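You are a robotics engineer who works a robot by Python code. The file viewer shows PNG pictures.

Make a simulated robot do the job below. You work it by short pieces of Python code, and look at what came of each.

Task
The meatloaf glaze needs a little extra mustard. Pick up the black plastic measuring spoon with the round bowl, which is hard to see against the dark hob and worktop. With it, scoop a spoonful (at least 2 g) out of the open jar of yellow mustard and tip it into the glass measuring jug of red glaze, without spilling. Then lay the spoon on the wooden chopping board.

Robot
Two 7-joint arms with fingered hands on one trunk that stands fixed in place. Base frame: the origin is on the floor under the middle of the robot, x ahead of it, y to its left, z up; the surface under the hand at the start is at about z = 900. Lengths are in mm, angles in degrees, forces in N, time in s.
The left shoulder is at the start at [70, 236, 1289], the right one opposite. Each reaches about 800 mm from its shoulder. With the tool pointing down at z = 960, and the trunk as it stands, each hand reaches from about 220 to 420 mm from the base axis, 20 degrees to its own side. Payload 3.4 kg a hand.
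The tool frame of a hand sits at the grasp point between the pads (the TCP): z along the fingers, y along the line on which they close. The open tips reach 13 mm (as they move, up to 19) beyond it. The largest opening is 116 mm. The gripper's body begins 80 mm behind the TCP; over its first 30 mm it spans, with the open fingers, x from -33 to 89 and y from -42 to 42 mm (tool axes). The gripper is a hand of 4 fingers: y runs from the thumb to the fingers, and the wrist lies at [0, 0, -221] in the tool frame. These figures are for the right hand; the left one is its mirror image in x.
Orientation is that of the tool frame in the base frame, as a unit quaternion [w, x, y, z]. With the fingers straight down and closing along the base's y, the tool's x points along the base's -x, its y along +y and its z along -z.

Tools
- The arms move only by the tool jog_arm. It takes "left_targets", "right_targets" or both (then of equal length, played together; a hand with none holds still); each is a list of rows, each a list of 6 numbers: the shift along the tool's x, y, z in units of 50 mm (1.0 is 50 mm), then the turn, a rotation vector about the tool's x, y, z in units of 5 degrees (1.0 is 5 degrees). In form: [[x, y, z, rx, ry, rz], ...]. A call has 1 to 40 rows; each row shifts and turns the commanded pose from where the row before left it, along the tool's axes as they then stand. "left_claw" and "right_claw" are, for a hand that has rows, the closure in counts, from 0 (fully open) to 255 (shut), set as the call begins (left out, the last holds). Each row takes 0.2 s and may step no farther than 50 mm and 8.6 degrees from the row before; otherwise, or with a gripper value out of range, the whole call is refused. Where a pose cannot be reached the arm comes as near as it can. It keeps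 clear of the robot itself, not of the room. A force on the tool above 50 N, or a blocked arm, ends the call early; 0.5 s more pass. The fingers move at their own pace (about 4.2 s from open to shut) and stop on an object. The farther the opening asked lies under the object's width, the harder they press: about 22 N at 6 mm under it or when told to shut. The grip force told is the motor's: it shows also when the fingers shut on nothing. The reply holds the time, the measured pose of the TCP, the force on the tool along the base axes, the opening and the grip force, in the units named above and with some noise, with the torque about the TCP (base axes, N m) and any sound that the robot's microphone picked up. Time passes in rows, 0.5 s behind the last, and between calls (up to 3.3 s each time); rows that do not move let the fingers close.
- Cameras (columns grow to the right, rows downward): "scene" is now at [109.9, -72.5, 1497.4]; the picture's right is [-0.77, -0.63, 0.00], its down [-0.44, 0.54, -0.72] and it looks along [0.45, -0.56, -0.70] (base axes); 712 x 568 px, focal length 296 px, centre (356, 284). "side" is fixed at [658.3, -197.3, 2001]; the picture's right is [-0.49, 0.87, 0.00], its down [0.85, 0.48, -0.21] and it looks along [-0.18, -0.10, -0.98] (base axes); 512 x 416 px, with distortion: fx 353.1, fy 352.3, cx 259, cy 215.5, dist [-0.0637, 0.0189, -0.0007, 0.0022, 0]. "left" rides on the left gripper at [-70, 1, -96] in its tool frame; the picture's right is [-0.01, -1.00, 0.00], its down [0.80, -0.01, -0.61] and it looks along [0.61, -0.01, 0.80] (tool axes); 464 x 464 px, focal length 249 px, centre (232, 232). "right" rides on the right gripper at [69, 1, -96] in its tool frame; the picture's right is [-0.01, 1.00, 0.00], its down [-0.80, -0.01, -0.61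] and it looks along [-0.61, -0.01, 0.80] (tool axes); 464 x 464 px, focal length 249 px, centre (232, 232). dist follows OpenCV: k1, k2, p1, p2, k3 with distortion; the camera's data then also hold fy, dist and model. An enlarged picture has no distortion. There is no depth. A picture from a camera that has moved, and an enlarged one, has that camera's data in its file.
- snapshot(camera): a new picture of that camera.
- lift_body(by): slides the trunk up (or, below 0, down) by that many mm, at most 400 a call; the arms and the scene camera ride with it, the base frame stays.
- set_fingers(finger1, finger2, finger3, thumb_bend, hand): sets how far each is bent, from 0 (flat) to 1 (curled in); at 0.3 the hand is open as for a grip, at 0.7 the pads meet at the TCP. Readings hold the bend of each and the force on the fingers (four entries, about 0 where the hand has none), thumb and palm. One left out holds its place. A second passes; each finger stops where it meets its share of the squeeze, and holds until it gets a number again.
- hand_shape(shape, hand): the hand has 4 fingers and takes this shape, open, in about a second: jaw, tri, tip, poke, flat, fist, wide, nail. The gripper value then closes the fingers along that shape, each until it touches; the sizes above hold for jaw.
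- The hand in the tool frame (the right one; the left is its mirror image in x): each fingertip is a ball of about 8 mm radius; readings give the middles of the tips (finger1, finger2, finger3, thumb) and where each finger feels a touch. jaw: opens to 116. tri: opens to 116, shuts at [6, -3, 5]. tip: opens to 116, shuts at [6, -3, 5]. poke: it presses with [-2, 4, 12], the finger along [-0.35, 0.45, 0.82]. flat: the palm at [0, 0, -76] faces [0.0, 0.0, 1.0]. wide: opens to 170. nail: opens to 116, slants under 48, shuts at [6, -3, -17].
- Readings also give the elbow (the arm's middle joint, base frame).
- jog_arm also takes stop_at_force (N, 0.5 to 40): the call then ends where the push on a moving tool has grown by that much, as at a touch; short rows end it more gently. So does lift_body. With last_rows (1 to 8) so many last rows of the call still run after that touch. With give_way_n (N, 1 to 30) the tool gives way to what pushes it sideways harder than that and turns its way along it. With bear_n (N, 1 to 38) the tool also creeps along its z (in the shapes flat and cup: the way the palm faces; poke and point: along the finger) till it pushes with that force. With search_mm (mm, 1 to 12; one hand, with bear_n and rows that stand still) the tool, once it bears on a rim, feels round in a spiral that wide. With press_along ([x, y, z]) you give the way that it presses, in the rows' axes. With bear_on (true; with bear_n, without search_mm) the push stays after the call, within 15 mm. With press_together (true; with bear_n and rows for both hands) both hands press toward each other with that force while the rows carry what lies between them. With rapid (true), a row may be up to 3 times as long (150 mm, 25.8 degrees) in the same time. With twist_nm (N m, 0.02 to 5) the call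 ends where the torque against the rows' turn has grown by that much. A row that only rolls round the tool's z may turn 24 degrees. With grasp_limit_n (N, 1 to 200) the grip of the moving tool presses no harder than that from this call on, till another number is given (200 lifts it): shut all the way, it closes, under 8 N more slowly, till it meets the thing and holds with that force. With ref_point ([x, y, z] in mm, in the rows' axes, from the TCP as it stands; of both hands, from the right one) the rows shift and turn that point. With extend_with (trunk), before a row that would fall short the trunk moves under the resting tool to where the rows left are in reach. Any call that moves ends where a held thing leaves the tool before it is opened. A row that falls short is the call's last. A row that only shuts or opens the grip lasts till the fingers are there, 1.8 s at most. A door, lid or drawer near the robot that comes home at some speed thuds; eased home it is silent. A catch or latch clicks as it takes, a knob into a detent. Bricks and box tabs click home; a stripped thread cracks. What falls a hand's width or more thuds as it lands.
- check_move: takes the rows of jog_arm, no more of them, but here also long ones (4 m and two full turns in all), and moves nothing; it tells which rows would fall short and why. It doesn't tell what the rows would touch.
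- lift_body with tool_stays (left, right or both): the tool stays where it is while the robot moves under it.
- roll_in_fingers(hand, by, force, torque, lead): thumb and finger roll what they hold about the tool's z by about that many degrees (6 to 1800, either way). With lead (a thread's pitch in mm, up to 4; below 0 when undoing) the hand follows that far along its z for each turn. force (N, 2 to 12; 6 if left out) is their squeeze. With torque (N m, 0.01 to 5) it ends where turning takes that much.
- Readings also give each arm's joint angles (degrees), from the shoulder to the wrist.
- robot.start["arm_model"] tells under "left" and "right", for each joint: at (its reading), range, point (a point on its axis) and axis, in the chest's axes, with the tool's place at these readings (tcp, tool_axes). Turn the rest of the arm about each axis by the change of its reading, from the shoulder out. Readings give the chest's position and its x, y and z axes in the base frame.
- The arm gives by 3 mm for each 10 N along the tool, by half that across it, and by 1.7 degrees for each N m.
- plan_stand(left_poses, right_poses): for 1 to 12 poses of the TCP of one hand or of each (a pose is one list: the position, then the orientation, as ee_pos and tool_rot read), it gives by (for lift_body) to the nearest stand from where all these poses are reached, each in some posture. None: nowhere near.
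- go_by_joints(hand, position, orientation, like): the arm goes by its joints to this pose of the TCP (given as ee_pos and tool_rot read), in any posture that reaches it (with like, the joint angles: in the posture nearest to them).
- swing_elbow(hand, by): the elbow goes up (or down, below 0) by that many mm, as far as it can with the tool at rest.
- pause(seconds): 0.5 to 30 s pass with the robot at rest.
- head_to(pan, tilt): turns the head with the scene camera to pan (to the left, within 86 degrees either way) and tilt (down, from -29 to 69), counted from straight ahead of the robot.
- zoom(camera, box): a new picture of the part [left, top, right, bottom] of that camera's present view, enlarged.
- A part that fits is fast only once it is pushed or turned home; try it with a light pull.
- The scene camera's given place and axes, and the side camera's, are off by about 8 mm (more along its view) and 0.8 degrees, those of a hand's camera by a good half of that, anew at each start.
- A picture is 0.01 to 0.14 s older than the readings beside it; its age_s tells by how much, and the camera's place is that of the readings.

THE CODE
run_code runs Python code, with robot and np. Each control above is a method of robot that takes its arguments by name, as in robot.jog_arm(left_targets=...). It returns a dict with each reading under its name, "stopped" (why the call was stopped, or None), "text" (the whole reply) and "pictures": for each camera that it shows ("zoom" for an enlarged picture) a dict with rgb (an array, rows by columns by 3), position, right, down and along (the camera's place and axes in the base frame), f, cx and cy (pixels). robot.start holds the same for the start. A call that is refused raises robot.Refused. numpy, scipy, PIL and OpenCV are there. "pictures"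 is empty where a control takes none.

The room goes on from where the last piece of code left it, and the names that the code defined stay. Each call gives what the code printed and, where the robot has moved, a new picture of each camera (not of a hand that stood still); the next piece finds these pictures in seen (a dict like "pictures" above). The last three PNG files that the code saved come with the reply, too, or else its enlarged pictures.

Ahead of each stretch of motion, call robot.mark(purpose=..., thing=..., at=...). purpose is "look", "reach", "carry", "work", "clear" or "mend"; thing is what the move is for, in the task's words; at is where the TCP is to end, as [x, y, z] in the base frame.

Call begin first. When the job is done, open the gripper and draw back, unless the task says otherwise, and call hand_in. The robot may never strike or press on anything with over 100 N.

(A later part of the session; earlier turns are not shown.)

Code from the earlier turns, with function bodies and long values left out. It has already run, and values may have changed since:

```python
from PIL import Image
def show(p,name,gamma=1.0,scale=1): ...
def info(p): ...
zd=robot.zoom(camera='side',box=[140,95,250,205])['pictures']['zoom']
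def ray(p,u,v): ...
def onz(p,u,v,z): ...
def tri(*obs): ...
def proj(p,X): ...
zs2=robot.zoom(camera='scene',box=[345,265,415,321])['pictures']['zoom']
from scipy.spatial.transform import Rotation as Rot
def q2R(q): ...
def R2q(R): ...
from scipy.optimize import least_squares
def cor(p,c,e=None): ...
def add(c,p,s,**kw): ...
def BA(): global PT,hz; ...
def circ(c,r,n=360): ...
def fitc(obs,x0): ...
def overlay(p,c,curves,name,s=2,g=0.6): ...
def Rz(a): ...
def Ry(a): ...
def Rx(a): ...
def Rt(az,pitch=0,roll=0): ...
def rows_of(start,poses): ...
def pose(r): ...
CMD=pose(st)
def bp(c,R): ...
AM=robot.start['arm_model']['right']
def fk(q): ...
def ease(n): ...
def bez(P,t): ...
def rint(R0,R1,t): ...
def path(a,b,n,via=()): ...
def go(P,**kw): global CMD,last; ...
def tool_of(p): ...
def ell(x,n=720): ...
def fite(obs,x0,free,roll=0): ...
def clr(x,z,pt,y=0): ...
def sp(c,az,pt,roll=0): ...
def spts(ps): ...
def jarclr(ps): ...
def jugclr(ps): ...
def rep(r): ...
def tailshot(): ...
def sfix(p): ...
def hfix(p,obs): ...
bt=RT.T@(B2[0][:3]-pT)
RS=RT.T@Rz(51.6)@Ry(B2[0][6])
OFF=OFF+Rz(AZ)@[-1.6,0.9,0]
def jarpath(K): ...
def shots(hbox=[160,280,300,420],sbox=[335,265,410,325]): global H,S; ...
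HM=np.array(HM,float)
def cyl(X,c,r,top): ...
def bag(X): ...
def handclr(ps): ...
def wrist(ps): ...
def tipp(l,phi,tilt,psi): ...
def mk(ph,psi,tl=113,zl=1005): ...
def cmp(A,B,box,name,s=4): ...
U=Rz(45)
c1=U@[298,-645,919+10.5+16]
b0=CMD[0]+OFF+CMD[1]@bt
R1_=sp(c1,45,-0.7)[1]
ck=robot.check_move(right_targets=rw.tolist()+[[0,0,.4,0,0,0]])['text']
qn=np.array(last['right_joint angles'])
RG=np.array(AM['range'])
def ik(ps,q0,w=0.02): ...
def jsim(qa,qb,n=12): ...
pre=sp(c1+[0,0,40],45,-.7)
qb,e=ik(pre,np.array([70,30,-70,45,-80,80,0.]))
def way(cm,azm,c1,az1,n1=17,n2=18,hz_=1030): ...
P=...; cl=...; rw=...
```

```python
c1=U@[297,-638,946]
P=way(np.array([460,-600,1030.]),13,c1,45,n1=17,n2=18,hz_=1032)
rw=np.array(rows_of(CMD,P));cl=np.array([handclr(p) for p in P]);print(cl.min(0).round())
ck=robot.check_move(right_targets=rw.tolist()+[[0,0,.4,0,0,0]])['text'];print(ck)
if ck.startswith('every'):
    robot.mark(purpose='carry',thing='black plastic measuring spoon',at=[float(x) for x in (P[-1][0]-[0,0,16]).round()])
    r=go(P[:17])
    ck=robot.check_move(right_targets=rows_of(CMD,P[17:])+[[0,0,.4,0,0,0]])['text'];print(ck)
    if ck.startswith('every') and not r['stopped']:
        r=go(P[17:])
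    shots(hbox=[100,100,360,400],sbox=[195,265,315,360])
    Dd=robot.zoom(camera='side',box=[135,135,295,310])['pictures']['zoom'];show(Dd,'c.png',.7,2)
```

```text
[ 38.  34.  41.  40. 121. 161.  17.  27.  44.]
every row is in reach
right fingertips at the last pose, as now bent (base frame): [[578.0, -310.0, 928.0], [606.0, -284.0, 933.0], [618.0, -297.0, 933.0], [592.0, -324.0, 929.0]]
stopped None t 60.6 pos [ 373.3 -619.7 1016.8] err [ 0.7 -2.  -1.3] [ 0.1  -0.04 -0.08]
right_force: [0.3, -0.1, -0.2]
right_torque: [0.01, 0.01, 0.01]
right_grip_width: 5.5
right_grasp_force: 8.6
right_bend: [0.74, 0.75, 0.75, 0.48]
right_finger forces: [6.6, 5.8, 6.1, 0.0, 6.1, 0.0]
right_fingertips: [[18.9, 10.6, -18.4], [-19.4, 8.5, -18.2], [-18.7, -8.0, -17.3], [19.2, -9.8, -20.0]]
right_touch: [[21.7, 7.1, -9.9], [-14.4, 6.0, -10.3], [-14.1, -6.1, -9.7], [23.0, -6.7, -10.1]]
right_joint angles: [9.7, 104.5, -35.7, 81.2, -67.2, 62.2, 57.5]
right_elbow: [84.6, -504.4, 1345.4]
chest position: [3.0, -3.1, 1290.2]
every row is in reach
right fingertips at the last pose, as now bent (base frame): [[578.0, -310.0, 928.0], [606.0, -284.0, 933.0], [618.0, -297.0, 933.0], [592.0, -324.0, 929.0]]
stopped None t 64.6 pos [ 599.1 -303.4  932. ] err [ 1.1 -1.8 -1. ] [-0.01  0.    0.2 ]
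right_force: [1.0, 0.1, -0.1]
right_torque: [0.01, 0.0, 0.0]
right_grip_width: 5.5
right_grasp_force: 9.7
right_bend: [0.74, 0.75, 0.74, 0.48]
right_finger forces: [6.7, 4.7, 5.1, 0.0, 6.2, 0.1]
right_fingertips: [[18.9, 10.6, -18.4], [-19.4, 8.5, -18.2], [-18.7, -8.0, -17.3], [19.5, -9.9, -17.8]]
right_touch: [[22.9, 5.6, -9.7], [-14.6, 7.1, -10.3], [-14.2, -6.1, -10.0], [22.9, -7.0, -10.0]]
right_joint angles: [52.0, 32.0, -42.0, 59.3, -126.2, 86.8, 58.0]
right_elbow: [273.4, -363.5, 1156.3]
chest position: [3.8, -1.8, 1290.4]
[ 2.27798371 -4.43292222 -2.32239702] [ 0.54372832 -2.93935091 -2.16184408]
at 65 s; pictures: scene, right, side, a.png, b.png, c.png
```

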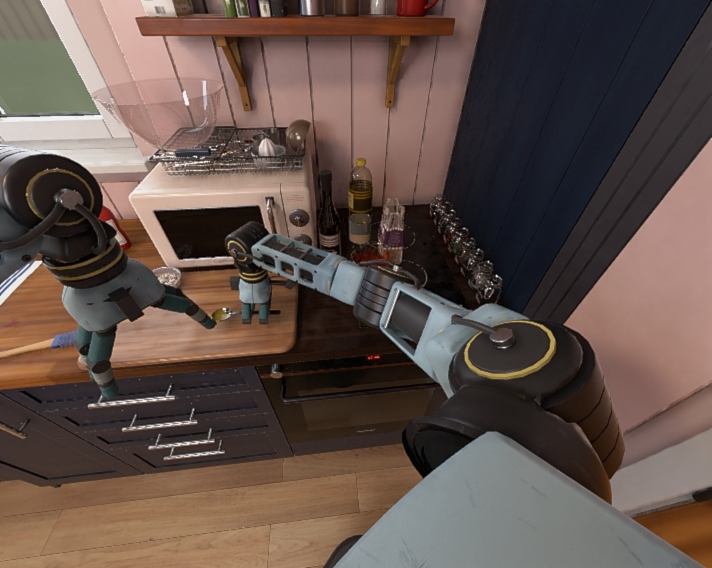

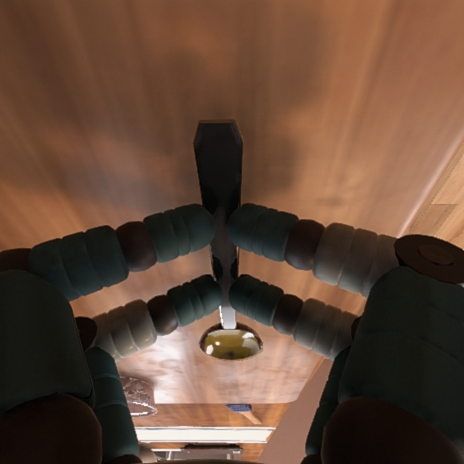

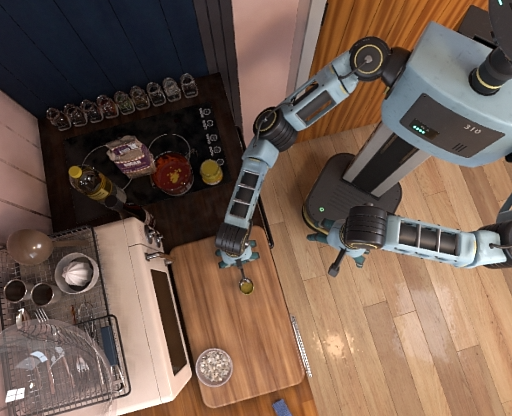

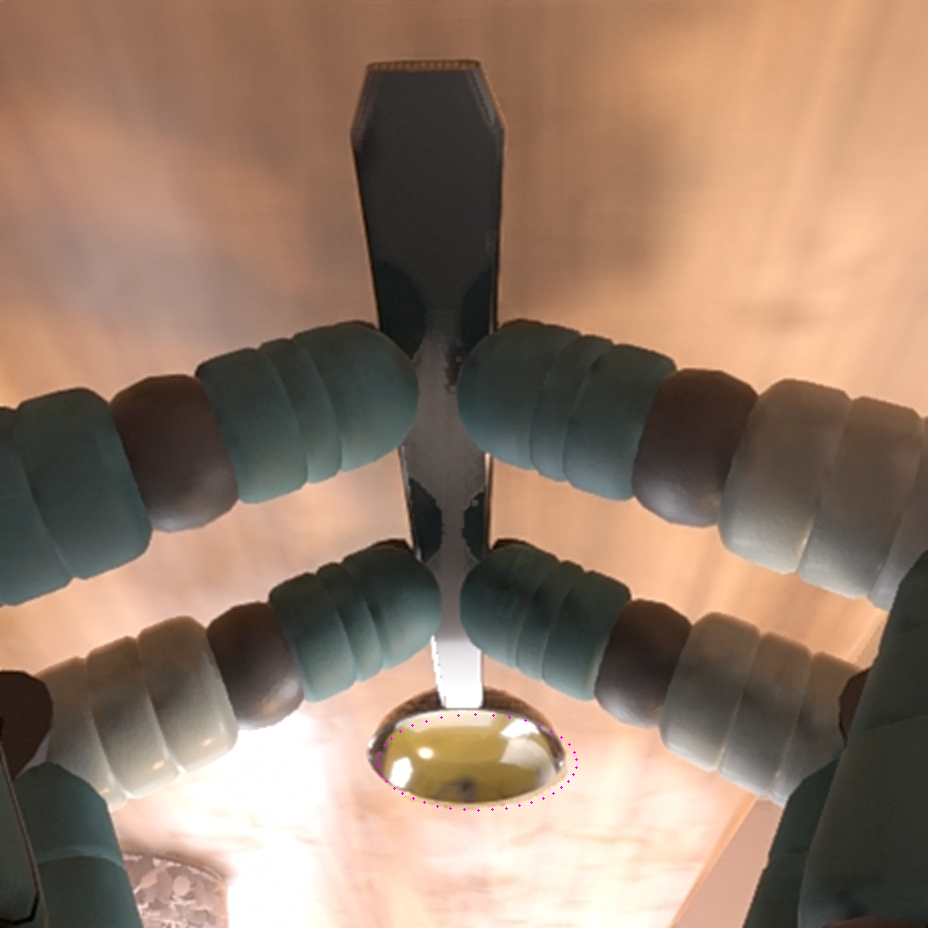

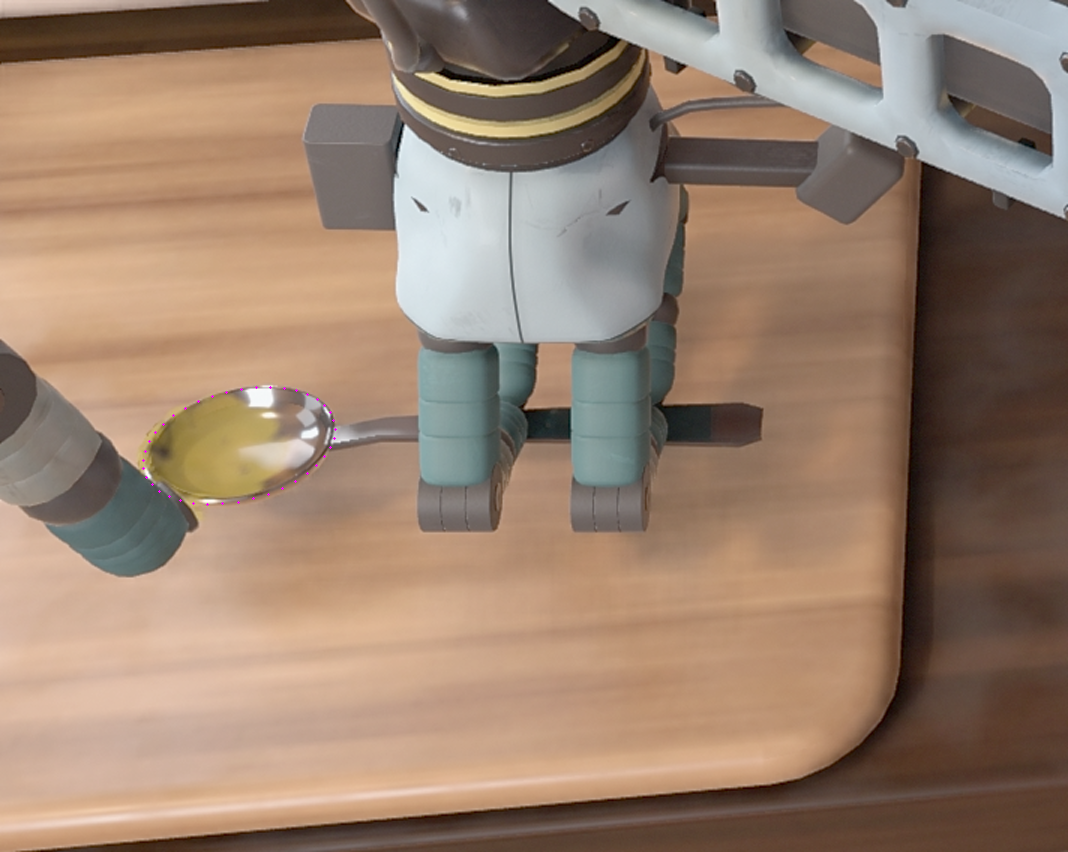

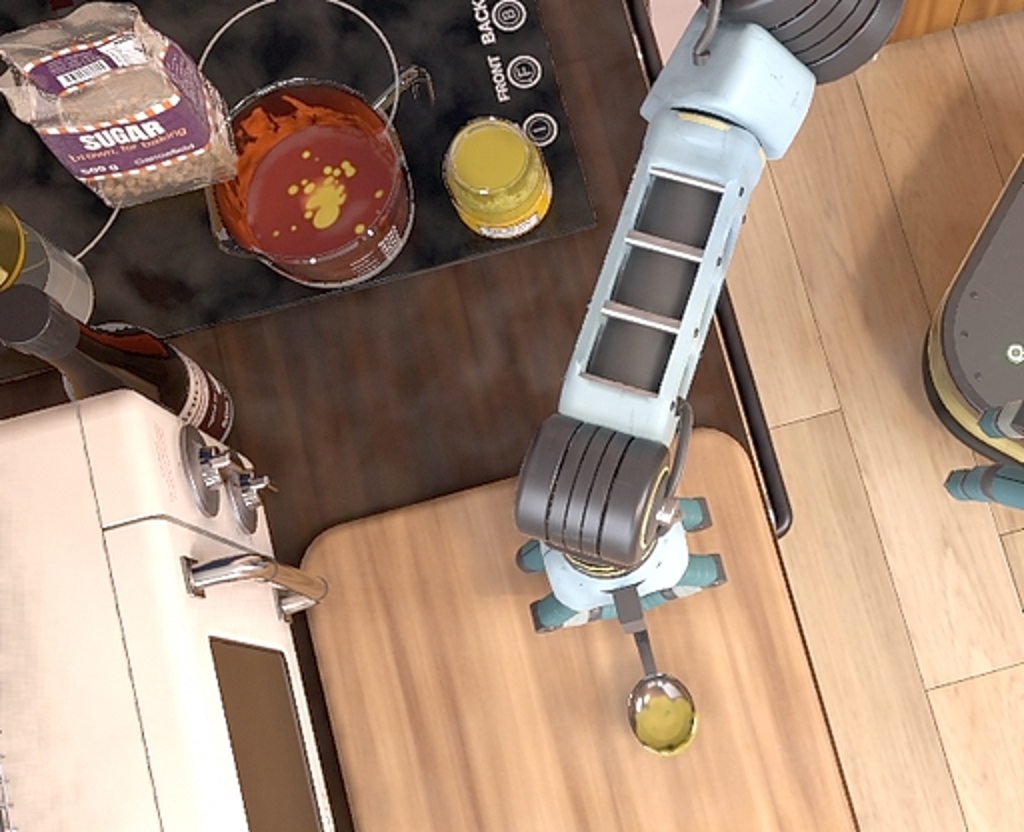

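```python
P=[(CMD[0]-[0,0,dz],CMD[1]) for dz in (3,7,10,12,13.5,14.7,15.8,16.8,17.8,18.8,19.8,20.8,21.8)]
r=go(P,stop_at_force=2.0)
shots(hbox=[100,100,360,400],sbox=[195,275,305,360])
```

```text
stopped stopped in row 13 (right hand): the force on the tool changed by as much as was asked; the commanded pose now lies on the row's line, as far along as the tool got t 67.6 pos [ 598.3 -303.1  914.5] err [0. 0. 0.] [0. 0. 0.]
right_force: [-0.3, -0.3, 0.3]
right_torque: [-0.07, 0.0, -0.01]
right_grip_width: 5.7
right_grasp_force: 9.0
right_bend: [0.74, 0.75, 0.74, 0.48]
right_finger forces: [7.2, 4.6, 5.3, 0.0, 6.4, 0.0]
right_fingertips: [[18.6, 10.4, -19.5], [-19.4, 8.5, -18.2], [-18.7, -8.0, -17.3], [18.3, -11.3, -19.0]]
right_touch: [[21.5, 5.2, -10.4], [-14.4, 5.6, -9.7], [-14.1, -6.6, -9.4], [23.1, -7.3, -9.8]]
right_joint angles: [51.2, 31.0, -42.7, 56.9, -126.6, 84.2, 57.0]
right_elbow: [273.4, -360.0, 1151.2]
chest position: [3.7, -1.8, 1290.4]
stopped in row 13 (right hand): the force on the tool changed by as much as was asked; the commanded pose now lies on the row's line, as far along as the tool got
[ 0.94001391 -2.07535563 -1.93440564] [ 0.54372832 -2.93935091 -2.16184408]
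at 68 s; pictures: scene, right, side, a.png, b.png
```

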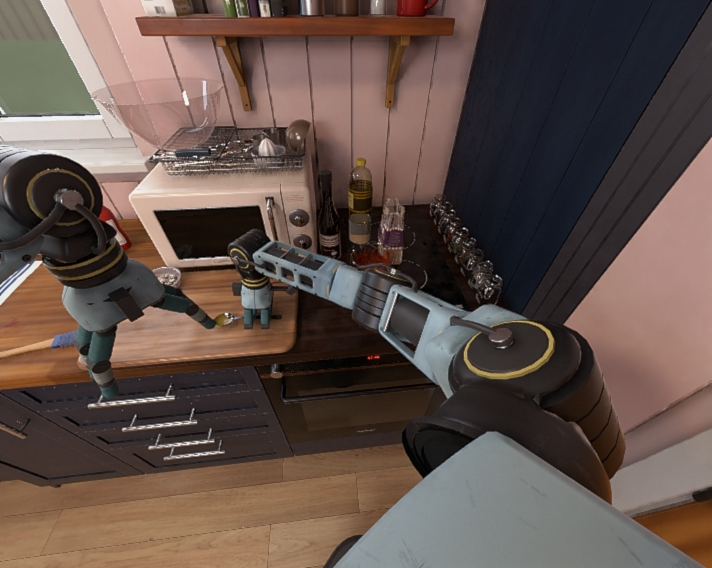

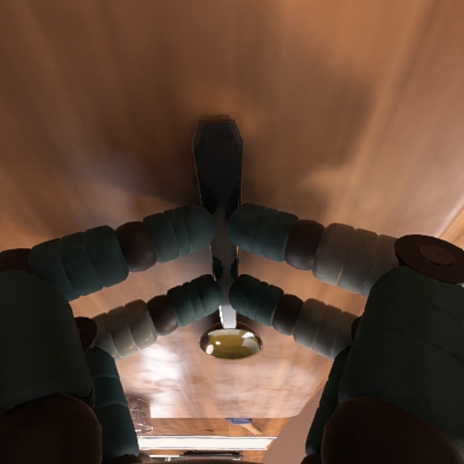

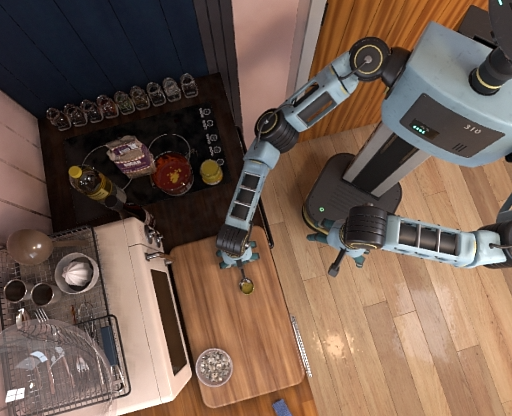

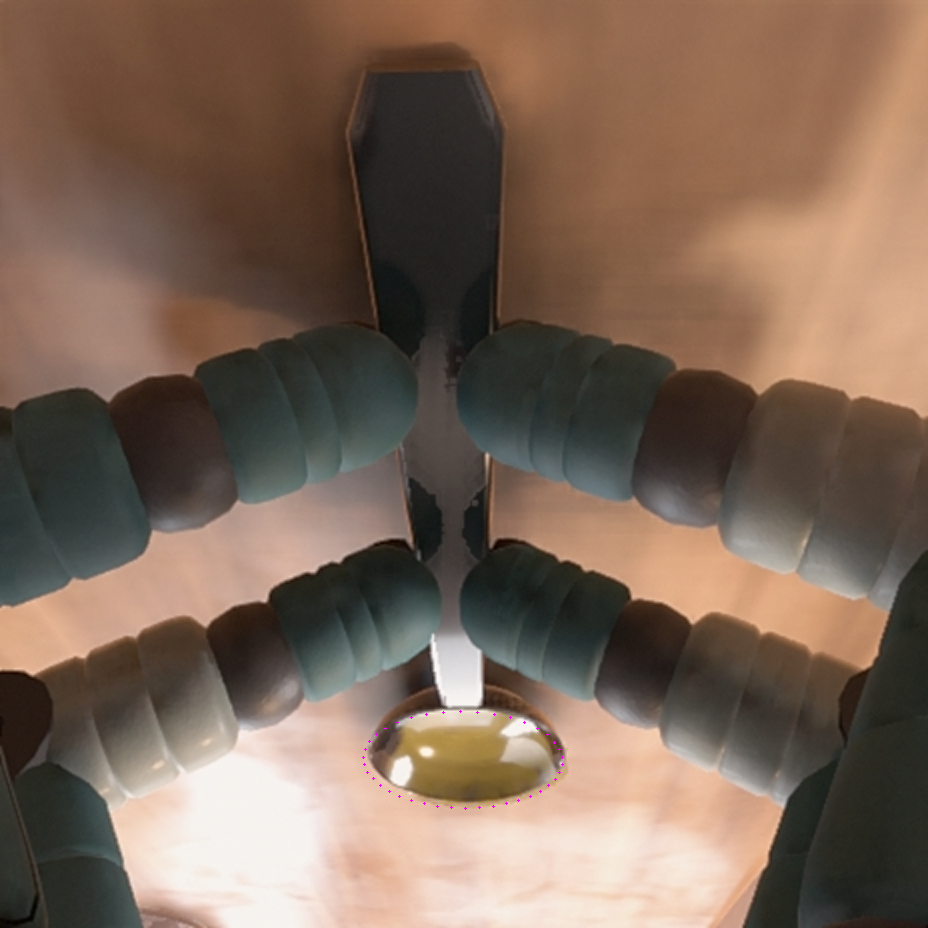

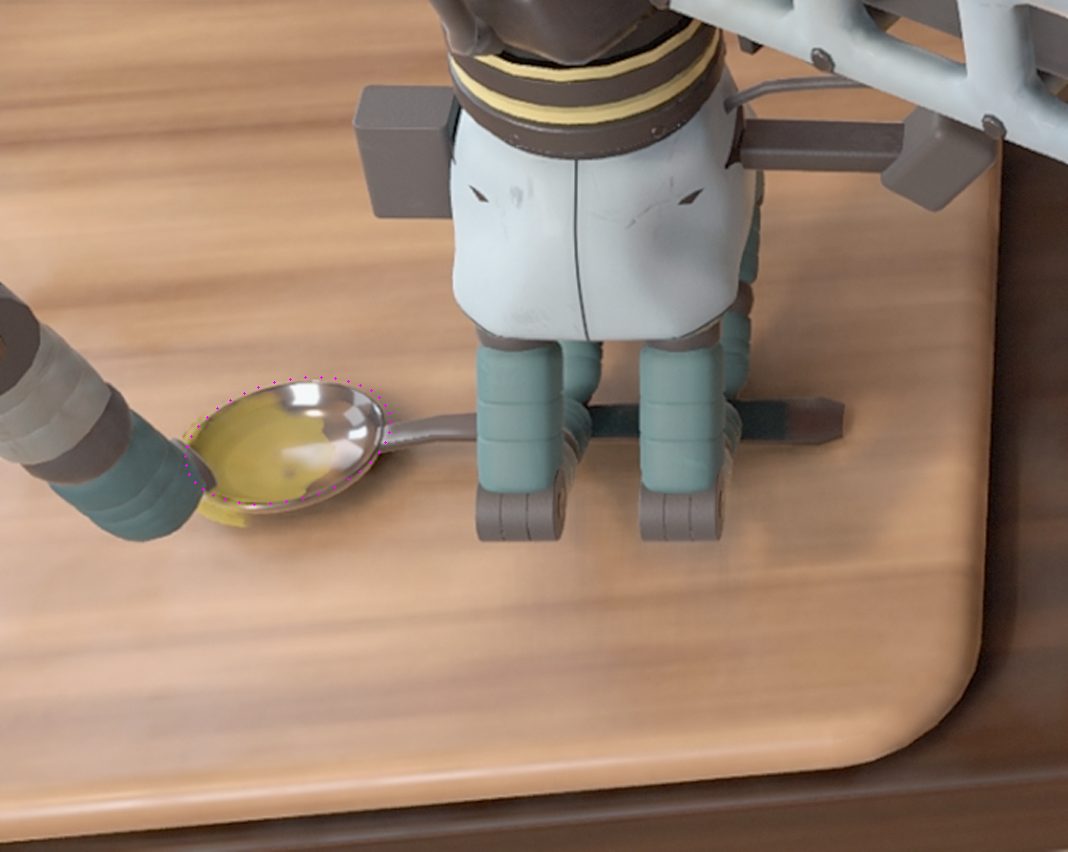

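```python
end=CMD[0]+[-70,-30,150]
robot.mark(purpose='clear',thing='black plastic measuring spoon',at=[float(x) for x in end.round()])
P=[(bez([CMD[0],CMD[0]+[0,0,90],end],t),CMD[1]) for t in (.04,.11,.2,.31,.44,.57,.7,.81,.9,.97,1)]
print(robot.check_move(right_targets=rows_of(CMD,P))['text'])
r=go([CMD]*2,right_claw=195)
r=go(P,right_claw=0)
z1=robot.zoom(camera='side',box=[160,205,310,327])['pictures']['zoom'];show(z1,'a.png',.8,2)
z2=robot.zoom(camera='side',box=[140,95,250,205])['pictures']['zoom']
Image.fromarray((255*(np.hstack([zd['rgb'],z2['rgb']])/255.)**.6).astype(np.uint8)).resize((1536,624),Image.BICUBIC).save('b.png')
z3=robot.zoom(camera='scene',box=[195,230,485,400])['pictures']['zoom'];show(z3,'c.png',.65,1.8)
```

```text
every row is in reach
right fingertips at the last pose, as now bent (base frame): [[506.0, -341.0, 1080.0], [534.0, -316.0, 1084.0], [546.0, -328.0, 1084.0], [521.0, -356.0, 1079.0]]
stopped None t 69.0 pos [ 600.2 -303.5  913.5] err [ 1.9 -0.4 -1. ] [ 0.03 -0.11 -0.15]
right_force: [0.2, 0.1, 0.4]
right_mean force: [-0.1, 0.13, 0.62]
right_torque: [0.01, 0.01, 0.02]
right_grip_width: 27.6
right_grasp_force: 0.1
right_bend: [0.65, 0.65, 0.65, 0.48]
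right_finger forces: [0.0, 0.0, 0.1, 0.0, 0.0, 0.0]
right_fingertips: [[19.5, 20.7, -18.3], [-18.8, 22.1, -18.2], [-18.9, -22.0, -18.6], [19.0, -22.1, -16.8]]
right_joint angles: [51.4, 30.9, -42.6, 56.5, -126.6, 84.1, 56.8]
right_elbow: [273.4, -360.0, 1151.2]
chest position: [3.8, -1.8, 1290.4]
stopped None t 71.7 pos [ 527.9 -333.8 1063.6] err [-0.4 -0.7 -0.9] [ 0.03 -0.11 -0.15]
right_force: [-0.4, -0.3, -0.1]
right_torque: [0.02, 0.01, -0.01]
right_grip_width: 116.2
right_grasp_force: 0.1
right_bend: [0.3, 0.29, 0.29, 0.3]
right_finger forces: [0.0, 0.0, 0.0, 0.1, 0.0, 0.1]
right_fingertips: [[19.7, 66.7, 4.9], [-18.8, 66.4, 4.4], [-19.1, -65.9, 5.6], [17.4, -66.7, 4.9]]
right_joint angles: [49.8, 50.0, -33.5, 90.0, -114.1, 104.7, 68.6]
right_elbow: [228.7, -435.0, 1187.0]
chest position: [3.3, -1.8, 1288.7]
at 72 s; pictures: scene, right, side, a.png, b.png, c.png
```

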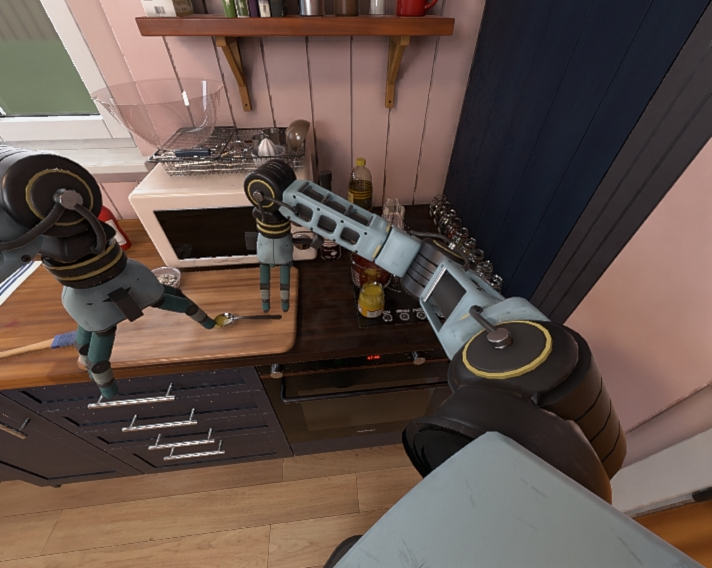

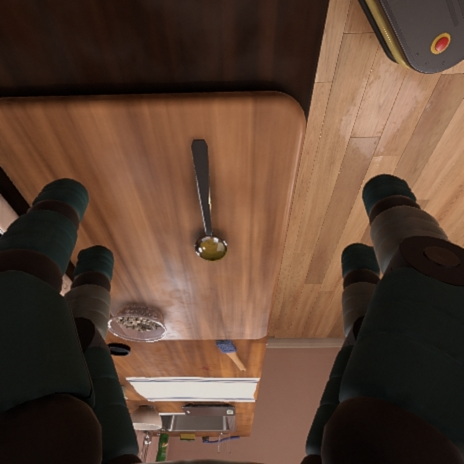

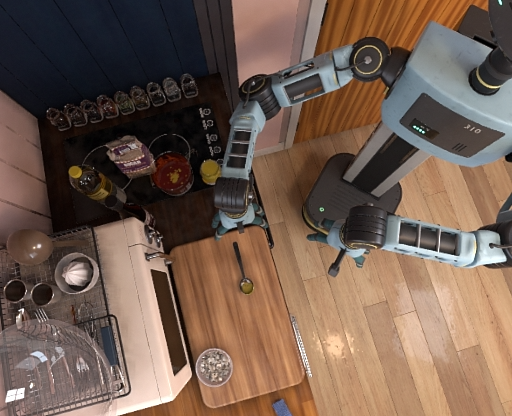

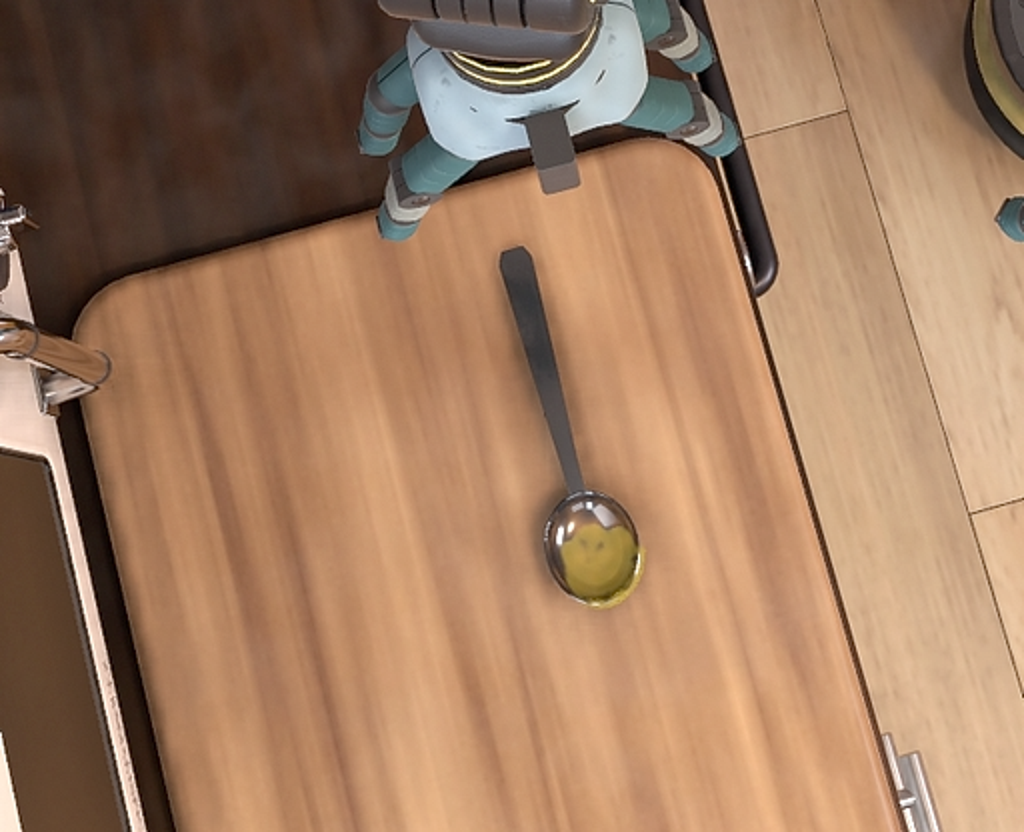

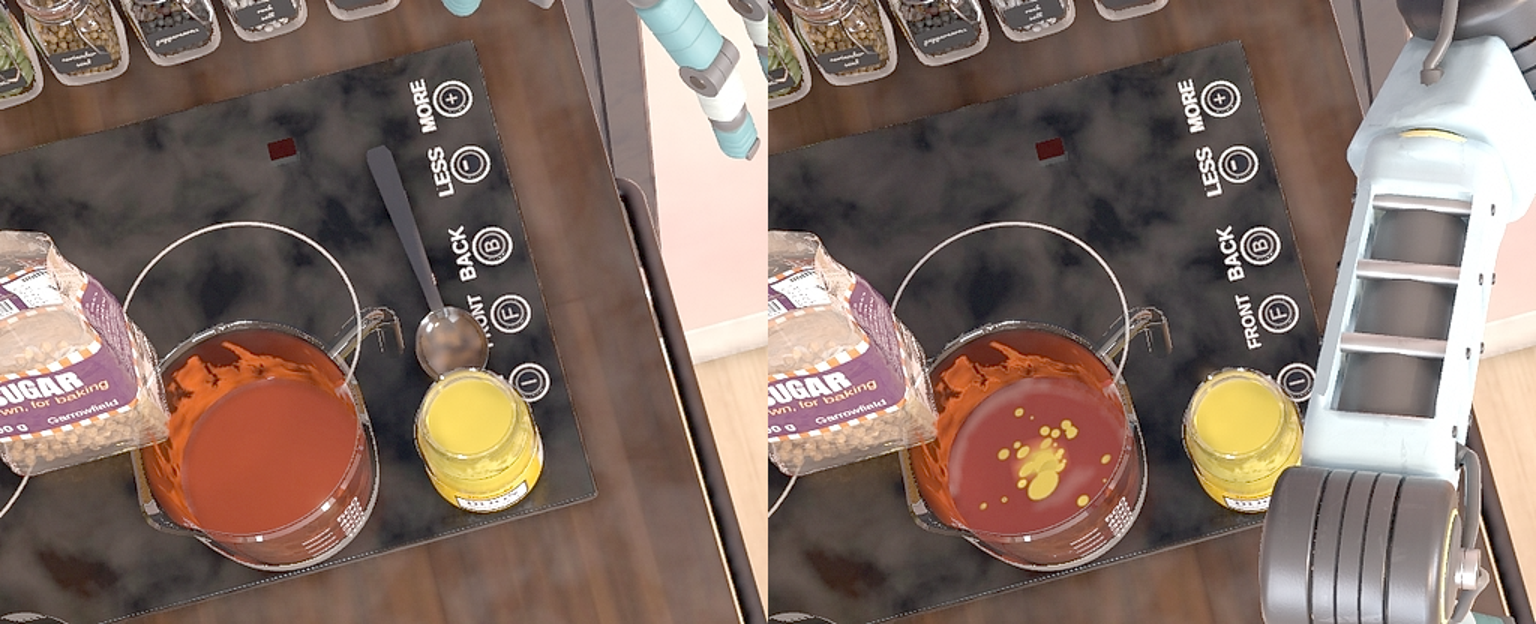

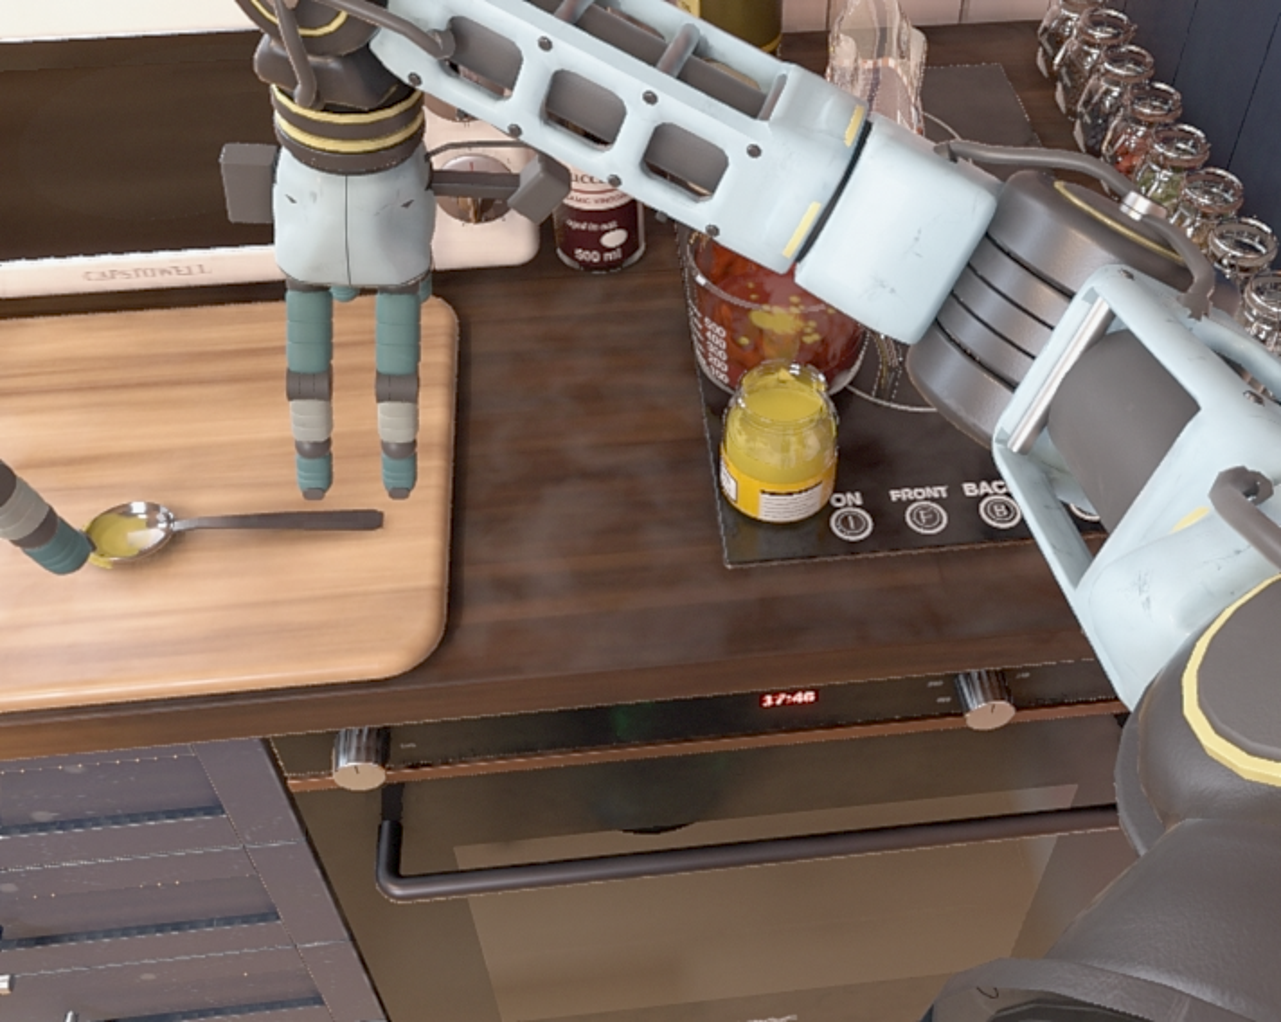

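```python
z4=robot.zoom(camera='right',box=[180,215,244,279])['pictures']['zoom'];show(z4,'a.png',.7,2)
zs2c=robot.zoom(camera='scene',box=[345,265,415,321])['pictures']['zoom']
cmp(zs2,zs2c,(110,140,430,540),'b.png',2)
```

```text
at 72 s; pictures: a.png, b.png
```

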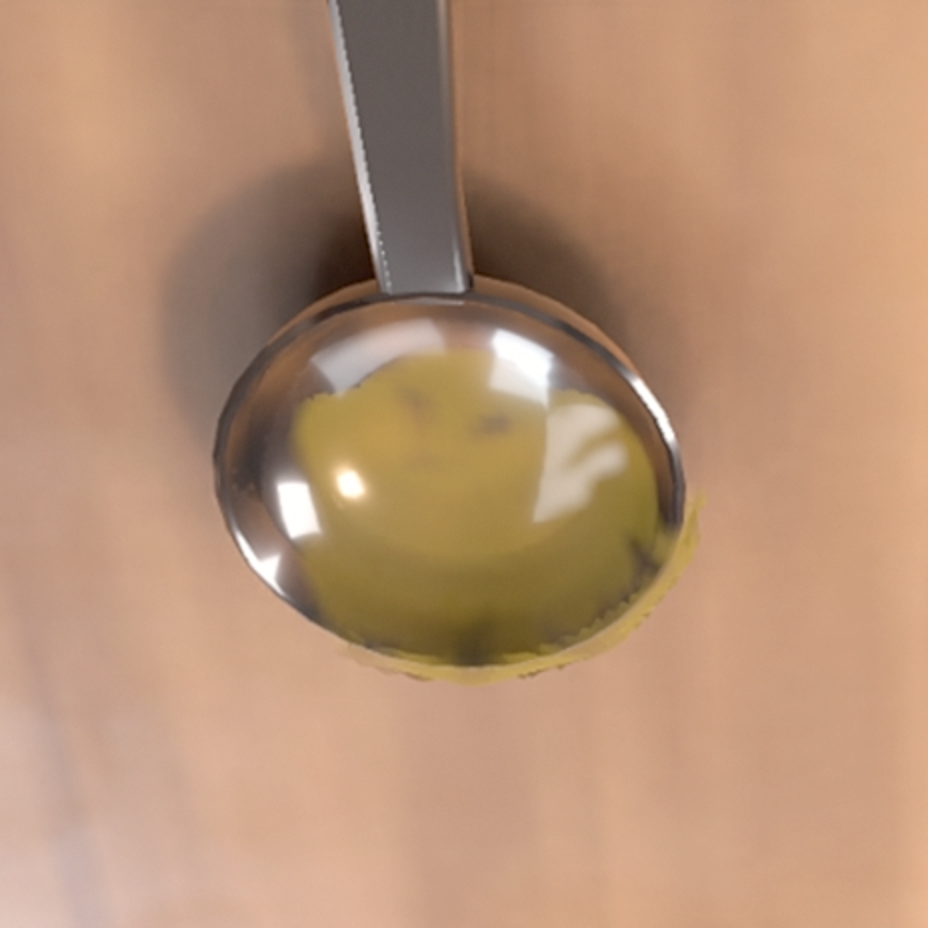

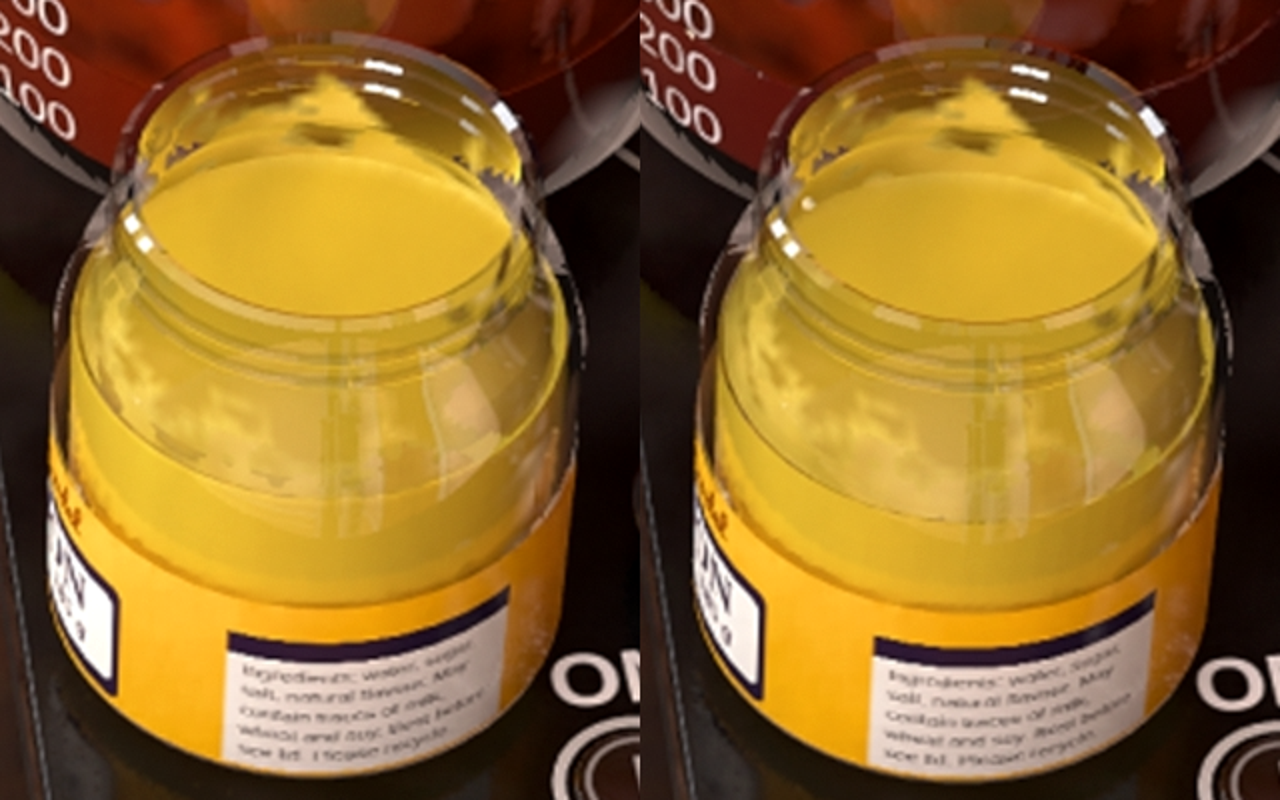

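Request:
hand_in()

```text
Handed in.
```

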